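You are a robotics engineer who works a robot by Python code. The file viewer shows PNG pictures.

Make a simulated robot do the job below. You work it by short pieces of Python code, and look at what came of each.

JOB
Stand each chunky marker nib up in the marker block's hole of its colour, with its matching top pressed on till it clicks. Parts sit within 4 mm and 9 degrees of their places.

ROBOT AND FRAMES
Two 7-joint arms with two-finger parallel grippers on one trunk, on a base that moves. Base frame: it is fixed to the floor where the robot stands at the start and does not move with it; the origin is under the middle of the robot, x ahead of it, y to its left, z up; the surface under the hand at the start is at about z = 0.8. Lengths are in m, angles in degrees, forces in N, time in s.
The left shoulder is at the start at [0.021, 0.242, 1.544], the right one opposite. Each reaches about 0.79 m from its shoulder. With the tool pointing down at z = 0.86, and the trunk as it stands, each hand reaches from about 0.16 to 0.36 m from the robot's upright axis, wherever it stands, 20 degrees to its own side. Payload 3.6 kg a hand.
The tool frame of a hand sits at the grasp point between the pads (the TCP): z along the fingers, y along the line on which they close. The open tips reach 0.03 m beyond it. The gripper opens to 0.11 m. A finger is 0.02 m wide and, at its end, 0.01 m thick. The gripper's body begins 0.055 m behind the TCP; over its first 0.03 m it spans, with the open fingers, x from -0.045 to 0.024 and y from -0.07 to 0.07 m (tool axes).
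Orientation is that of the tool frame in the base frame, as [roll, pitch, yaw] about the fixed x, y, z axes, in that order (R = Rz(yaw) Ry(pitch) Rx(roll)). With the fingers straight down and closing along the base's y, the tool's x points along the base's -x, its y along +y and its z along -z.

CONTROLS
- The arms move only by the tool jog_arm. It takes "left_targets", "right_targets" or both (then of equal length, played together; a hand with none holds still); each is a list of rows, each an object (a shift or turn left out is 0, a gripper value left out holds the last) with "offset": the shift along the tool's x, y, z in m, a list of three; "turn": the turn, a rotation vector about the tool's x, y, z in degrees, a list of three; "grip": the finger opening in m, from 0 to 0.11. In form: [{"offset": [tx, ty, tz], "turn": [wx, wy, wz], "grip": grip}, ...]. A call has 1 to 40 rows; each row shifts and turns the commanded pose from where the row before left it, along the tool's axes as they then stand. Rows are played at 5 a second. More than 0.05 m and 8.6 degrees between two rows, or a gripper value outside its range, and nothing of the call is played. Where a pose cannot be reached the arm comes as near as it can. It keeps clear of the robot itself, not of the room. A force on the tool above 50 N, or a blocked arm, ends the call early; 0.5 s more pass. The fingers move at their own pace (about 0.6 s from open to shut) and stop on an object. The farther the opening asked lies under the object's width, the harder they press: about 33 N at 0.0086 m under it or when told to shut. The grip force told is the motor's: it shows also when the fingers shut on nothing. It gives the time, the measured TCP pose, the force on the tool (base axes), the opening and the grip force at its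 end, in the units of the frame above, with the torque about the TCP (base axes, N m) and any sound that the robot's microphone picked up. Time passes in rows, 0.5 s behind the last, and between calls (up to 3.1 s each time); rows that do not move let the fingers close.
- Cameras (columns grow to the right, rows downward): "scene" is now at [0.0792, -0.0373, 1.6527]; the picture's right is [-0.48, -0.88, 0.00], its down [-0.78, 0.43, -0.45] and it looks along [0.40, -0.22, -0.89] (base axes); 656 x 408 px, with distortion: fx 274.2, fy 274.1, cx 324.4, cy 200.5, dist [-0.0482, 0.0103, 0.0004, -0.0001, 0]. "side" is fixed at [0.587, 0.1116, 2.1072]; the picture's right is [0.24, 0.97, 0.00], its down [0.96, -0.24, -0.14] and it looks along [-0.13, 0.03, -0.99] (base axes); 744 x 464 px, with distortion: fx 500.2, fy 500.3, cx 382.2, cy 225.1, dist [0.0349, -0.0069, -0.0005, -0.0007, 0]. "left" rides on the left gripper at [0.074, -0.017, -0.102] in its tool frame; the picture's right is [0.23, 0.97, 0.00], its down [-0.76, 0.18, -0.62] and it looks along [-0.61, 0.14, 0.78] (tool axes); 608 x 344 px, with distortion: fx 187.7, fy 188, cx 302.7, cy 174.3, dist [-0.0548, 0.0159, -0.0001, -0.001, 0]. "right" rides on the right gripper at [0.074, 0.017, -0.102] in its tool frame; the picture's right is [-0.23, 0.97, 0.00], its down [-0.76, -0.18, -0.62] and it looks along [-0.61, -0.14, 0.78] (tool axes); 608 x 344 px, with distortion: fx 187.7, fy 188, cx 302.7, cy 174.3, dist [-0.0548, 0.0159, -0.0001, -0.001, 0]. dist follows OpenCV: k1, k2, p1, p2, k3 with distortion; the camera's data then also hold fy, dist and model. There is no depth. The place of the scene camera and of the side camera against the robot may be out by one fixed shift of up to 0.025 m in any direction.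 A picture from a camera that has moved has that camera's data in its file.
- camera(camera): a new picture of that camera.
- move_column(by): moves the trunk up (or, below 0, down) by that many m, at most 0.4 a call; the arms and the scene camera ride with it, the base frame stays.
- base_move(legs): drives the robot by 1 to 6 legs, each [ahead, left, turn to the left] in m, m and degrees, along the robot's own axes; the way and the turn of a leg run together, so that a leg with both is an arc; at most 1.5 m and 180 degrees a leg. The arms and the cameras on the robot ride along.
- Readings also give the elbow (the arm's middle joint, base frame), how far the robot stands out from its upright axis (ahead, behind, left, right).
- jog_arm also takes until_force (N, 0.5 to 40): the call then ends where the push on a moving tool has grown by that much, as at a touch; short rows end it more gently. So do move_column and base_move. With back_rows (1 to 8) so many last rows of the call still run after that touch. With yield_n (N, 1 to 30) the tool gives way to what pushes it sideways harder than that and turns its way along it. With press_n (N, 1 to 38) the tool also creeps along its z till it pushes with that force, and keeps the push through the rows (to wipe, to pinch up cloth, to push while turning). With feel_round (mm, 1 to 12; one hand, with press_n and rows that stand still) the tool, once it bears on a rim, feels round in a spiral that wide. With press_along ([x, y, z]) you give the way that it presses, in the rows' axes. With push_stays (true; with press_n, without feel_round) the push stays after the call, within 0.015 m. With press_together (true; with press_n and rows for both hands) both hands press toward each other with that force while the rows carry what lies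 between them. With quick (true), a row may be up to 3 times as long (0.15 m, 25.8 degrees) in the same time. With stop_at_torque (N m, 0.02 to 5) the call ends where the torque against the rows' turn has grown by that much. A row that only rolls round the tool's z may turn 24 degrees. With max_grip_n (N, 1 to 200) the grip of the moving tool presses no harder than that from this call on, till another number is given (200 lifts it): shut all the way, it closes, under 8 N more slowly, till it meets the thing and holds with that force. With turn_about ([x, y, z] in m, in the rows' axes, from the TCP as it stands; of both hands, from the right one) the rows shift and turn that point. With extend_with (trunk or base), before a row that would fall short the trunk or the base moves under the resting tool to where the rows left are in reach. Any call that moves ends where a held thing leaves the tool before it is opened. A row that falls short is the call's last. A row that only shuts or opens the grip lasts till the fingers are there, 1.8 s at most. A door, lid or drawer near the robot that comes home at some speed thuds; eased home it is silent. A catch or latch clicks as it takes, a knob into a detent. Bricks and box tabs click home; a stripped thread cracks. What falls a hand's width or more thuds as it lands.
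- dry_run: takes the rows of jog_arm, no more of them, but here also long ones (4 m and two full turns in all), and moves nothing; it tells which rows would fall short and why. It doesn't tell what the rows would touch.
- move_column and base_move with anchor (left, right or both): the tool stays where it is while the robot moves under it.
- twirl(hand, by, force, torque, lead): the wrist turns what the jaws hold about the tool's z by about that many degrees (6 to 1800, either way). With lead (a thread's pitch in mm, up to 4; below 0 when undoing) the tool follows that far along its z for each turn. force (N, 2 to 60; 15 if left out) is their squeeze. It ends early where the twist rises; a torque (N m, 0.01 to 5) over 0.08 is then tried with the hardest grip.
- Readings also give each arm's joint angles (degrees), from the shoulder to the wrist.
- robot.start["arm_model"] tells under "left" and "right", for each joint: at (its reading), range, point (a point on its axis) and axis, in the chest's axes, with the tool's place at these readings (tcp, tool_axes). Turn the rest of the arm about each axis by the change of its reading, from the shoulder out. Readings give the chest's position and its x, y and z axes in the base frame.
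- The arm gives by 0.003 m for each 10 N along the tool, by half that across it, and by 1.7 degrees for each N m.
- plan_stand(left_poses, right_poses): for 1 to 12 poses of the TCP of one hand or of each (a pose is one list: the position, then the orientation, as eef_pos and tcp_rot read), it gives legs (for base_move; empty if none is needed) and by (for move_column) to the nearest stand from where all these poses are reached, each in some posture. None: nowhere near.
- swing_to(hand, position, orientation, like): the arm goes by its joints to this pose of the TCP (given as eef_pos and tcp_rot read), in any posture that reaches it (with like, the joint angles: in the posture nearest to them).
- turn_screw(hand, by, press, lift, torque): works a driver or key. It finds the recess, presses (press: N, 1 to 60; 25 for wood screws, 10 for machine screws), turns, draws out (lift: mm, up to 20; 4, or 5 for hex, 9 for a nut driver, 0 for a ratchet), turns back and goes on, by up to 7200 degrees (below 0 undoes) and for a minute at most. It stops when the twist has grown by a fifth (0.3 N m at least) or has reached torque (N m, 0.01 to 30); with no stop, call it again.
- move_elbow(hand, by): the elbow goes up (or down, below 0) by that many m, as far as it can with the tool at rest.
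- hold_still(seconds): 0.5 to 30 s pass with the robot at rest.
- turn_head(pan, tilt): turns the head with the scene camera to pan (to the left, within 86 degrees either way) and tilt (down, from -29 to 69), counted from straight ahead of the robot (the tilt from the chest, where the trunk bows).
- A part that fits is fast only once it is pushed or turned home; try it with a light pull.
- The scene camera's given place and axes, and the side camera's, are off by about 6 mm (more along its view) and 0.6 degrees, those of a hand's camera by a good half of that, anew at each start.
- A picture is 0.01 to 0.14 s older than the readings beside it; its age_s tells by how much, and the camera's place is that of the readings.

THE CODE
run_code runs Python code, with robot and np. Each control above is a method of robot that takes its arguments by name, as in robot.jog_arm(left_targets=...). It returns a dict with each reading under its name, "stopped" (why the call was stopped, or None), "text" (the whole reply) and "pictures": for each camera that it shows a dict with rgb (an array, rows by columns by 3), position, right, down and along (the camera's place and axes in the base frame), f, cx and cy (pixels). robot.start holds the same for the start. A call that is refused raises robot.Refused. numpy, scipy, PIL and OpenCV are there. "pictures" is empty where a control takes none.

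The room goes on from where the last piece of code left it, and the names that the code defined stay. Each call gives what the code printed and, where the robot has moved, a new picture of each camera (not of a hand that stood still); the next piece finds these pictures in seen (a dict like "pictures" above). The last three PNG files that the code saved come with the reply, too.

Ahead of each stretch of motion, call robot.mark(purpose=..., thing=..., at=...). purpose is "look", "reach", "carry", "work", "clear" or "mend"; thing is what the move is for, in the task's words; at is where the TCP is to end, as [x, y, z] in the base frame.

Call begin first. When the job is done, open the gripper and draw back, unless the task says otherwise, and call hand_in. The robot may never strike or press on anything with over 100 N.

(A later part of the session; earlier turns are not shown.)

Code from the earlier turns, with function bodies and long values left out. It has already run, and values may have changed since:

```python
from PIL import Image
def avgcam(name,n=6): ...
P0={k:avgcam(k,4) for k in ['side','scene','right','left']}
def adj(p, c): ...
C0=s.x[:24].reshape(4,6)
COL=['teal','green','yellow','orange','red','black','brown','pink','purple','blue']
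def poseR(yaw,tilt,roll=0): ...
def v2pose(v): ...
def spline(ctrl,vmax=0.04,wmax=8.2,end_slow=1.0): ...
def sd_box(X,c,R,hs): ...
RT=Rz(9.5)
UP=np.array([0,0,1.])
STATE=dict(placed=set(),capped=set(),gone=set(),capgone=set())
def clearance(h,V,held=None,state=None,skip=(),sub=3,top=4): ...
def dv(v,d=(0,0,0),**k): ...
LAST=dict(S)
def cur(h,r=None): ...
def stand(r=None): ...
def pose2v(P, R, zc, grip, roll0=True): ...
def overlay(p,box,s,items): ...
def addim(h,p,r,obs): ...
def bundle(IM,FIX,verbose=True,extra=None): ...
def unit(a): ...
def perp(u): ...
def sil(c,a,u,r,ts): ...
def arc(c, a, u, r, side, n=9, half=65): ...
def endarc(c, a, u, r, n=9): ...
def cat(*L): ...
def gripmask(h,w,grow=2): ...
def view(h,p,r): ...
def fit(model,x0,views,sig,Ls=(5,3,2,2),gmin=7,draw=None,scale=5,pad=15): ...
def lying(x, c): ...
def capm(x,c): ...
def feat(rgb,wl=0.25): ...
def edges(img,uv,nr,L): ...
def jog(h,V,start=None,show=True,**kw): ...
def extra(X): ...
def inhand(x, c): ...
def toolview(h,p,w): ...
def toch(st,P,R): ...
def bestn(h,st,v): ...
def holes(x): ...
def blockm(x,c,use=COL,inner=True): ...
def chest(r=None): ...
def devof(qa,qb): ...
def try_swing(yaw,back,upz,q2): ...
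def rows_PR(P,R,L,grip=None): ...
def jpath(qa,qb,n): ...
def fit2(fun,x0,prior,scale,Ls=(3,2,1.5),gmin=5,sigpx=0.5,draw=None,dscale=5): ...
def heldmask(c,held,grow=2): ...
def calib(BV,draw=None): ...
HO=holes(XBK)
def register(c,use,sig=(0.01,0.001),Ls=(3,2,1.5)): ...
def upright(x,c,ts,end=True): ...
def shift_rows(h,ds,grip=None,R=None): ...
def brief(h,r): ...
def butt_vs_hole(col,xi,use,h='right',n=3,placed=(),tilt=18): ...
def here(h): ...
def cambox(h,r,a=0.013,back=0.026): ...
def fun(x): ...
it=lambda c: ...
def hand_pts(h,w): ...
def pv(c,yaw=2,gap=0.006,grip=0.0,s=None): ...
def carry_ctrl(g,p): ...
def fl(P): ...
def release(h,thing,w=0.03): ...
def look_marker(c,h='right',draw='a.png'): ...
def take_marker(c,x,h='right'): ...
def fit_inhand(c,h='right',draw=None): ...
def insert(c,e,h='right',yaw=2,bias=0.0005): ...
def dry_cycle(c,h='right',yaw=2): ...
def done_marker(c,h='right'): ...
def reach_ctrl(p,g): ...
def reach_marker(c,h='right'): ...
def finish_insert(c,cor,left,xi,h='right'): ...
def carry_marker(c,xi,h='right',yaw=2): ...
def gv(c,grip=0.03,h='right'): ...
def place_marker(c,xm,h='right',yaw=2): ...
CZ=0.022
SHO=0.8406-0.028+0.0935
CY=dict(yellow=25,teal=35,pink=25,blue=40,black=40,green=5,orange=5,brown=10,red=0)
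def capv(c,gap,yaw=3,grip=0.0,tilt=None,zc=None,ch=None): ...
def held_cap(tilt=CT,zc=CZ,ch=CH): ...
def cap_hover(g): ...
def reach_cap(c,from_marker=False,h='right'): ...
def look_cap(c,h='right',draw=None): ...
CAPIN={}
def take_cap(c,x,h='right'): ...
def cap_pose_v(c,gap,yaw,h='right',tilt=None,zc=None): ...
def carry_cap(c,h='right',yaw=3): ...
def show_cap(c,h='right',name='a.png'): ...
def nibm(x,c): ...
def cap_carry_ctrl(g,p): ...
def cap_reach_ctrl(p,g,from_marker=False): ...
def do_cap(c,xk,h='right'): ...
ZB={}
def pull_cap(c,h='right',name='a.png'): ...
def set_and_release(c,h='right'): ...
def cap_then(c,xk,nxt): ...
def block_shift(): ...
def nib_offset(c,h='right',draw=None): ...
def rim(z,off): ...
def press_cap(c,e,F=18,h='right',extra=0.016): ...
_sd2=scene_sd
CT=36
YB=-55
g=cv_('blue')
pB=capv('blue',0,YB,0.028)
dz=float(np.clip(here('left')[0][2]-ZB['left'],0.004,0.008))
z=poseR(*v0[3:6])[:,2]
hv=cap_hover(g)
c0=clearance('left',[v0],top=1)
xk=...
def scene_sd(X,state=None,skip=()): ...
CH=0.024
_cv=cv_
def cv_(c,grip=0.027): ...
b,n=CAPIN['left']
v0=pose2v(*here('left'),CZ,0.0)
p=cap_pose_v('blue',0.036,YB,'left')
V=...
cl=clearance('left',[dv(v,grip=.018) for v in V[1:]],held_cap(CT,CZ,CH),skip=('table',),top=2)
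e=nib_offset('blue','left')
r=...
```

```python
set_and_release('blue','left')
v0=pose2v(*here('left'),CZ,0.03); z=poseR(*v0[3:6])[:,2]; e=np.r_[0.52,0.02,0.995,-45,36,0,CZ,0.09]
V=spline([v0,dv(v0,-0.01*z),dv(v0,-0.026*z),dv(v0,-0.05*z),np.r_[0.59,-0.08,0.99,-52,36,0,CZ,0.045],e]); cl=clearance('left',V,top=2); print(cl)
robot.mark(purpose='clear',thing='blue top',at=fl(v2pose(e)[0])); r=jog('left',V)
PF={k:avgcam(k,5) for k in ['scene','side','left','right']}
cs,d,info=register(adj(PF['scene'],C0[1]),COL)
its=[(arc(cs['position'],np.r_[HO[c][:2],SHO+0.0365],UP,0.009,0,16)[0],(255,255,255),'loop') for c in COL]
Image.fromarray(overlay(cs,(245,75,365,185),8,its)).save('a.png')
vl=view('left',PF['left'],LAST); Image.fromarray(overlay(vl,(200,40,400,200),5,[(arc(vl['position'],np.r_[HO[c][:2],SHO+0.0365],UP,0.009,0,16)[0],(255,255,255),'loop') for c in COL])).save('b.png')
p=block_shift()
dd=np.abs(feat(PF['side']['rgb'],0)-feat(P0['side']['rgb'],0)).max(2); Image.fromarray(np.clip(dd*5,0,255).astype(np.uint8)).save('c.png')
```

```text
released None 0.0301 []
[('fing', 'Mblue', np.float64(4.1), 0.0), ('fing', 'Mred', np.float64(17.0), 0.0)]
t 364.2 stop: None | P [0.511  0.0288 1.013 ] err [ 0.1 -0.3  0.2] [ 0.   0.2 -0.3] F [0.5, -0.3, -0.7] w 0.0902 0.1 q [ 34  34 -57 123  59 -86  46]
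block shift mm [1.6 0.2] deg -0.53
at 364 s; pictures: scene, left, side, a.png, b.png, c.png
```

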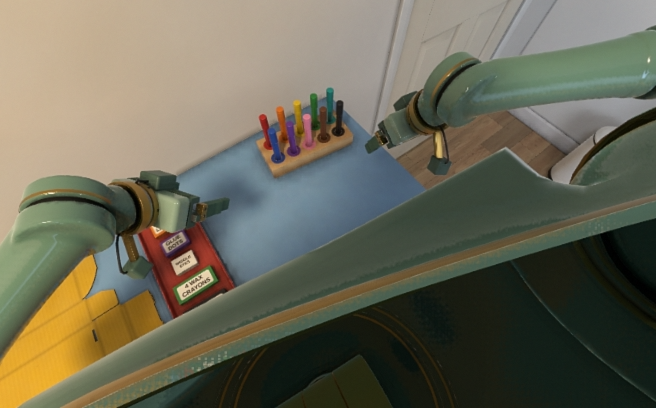

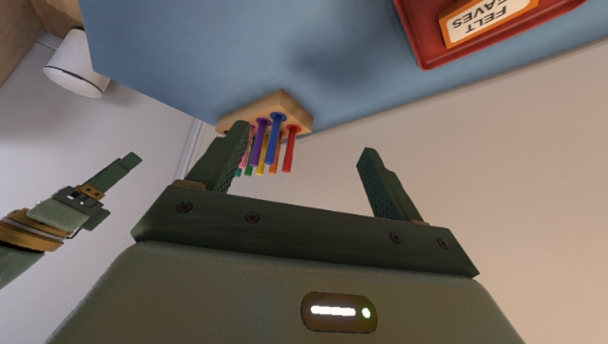

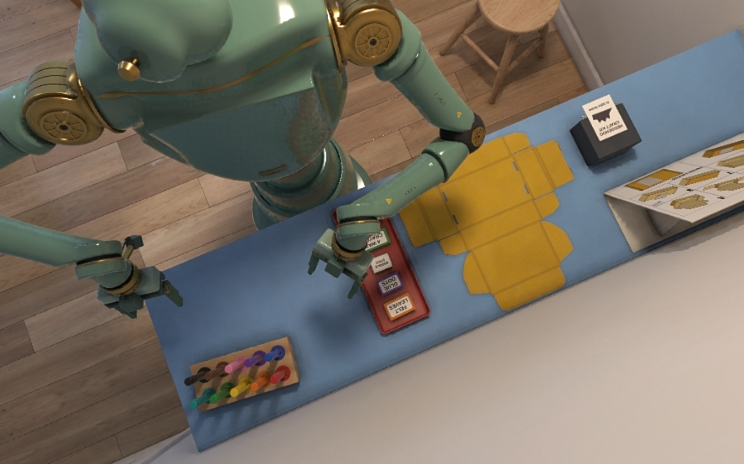

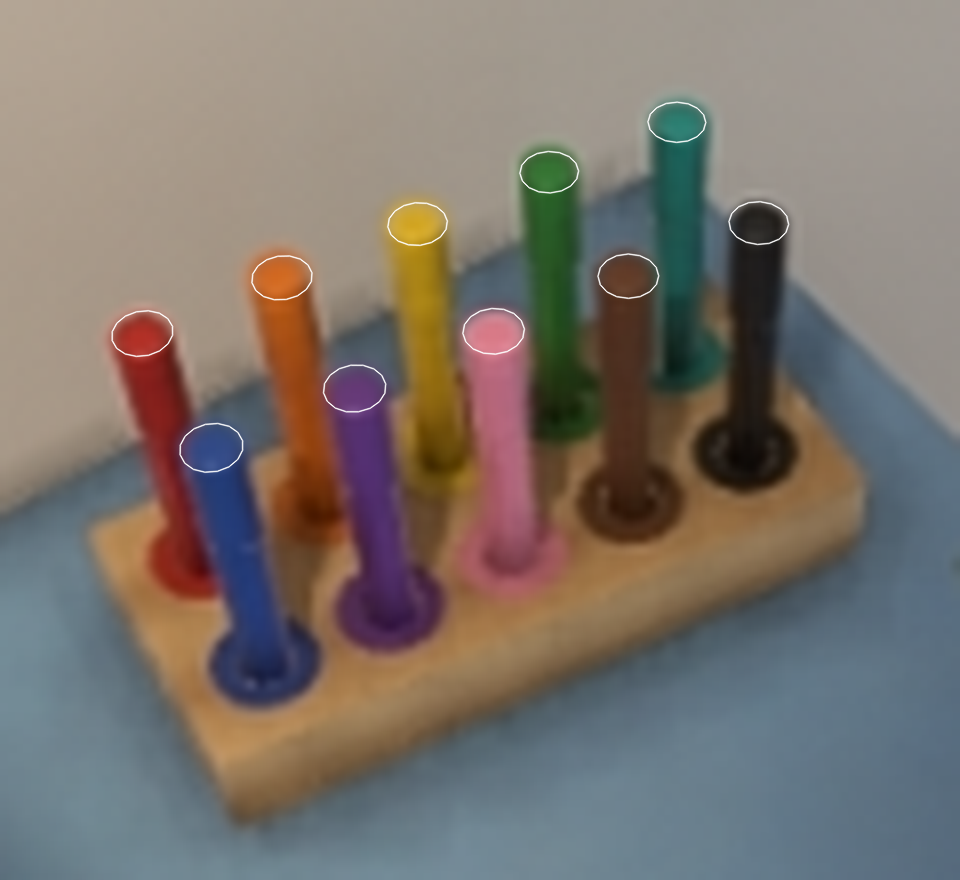

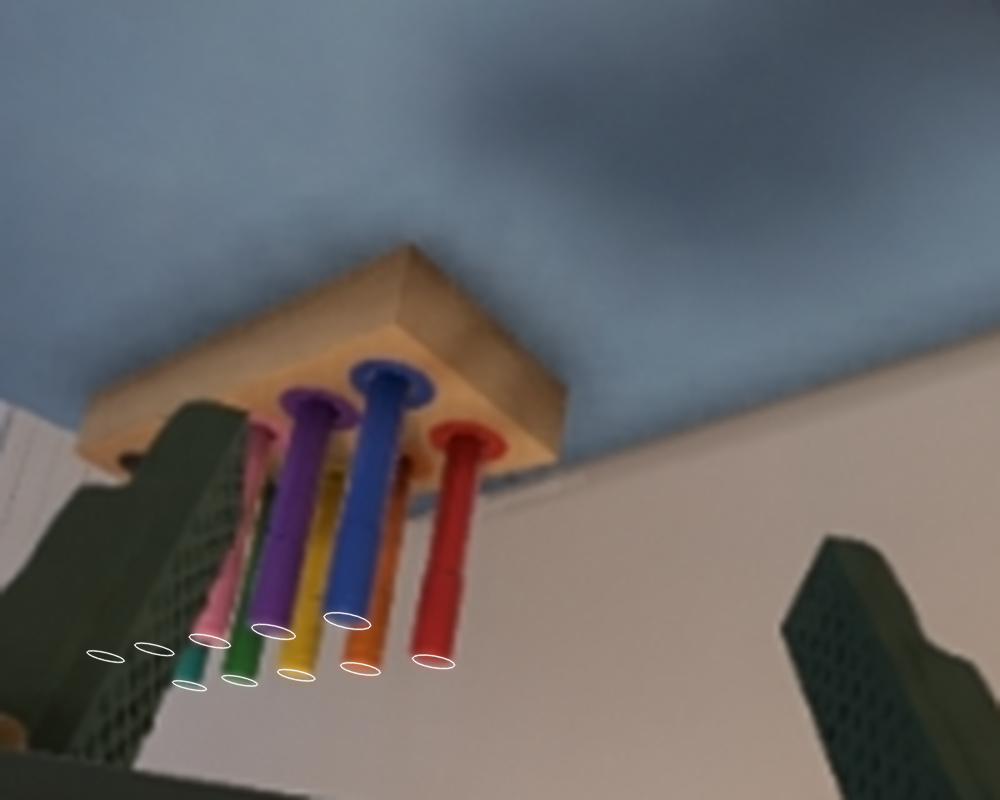

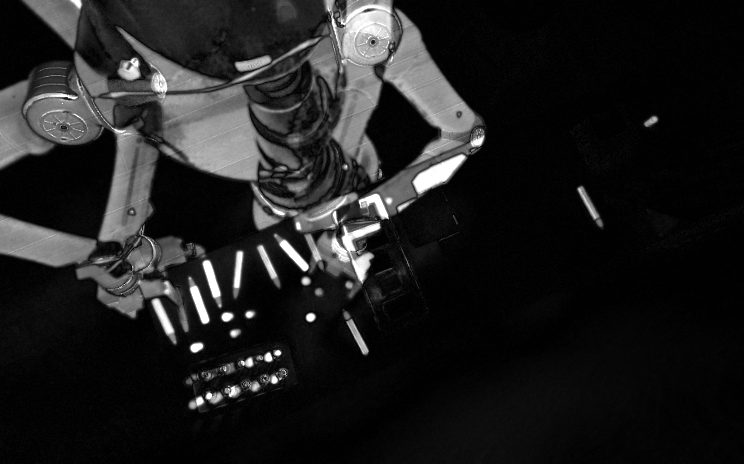

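Request:
hand_in()

```text
Handed in.
```

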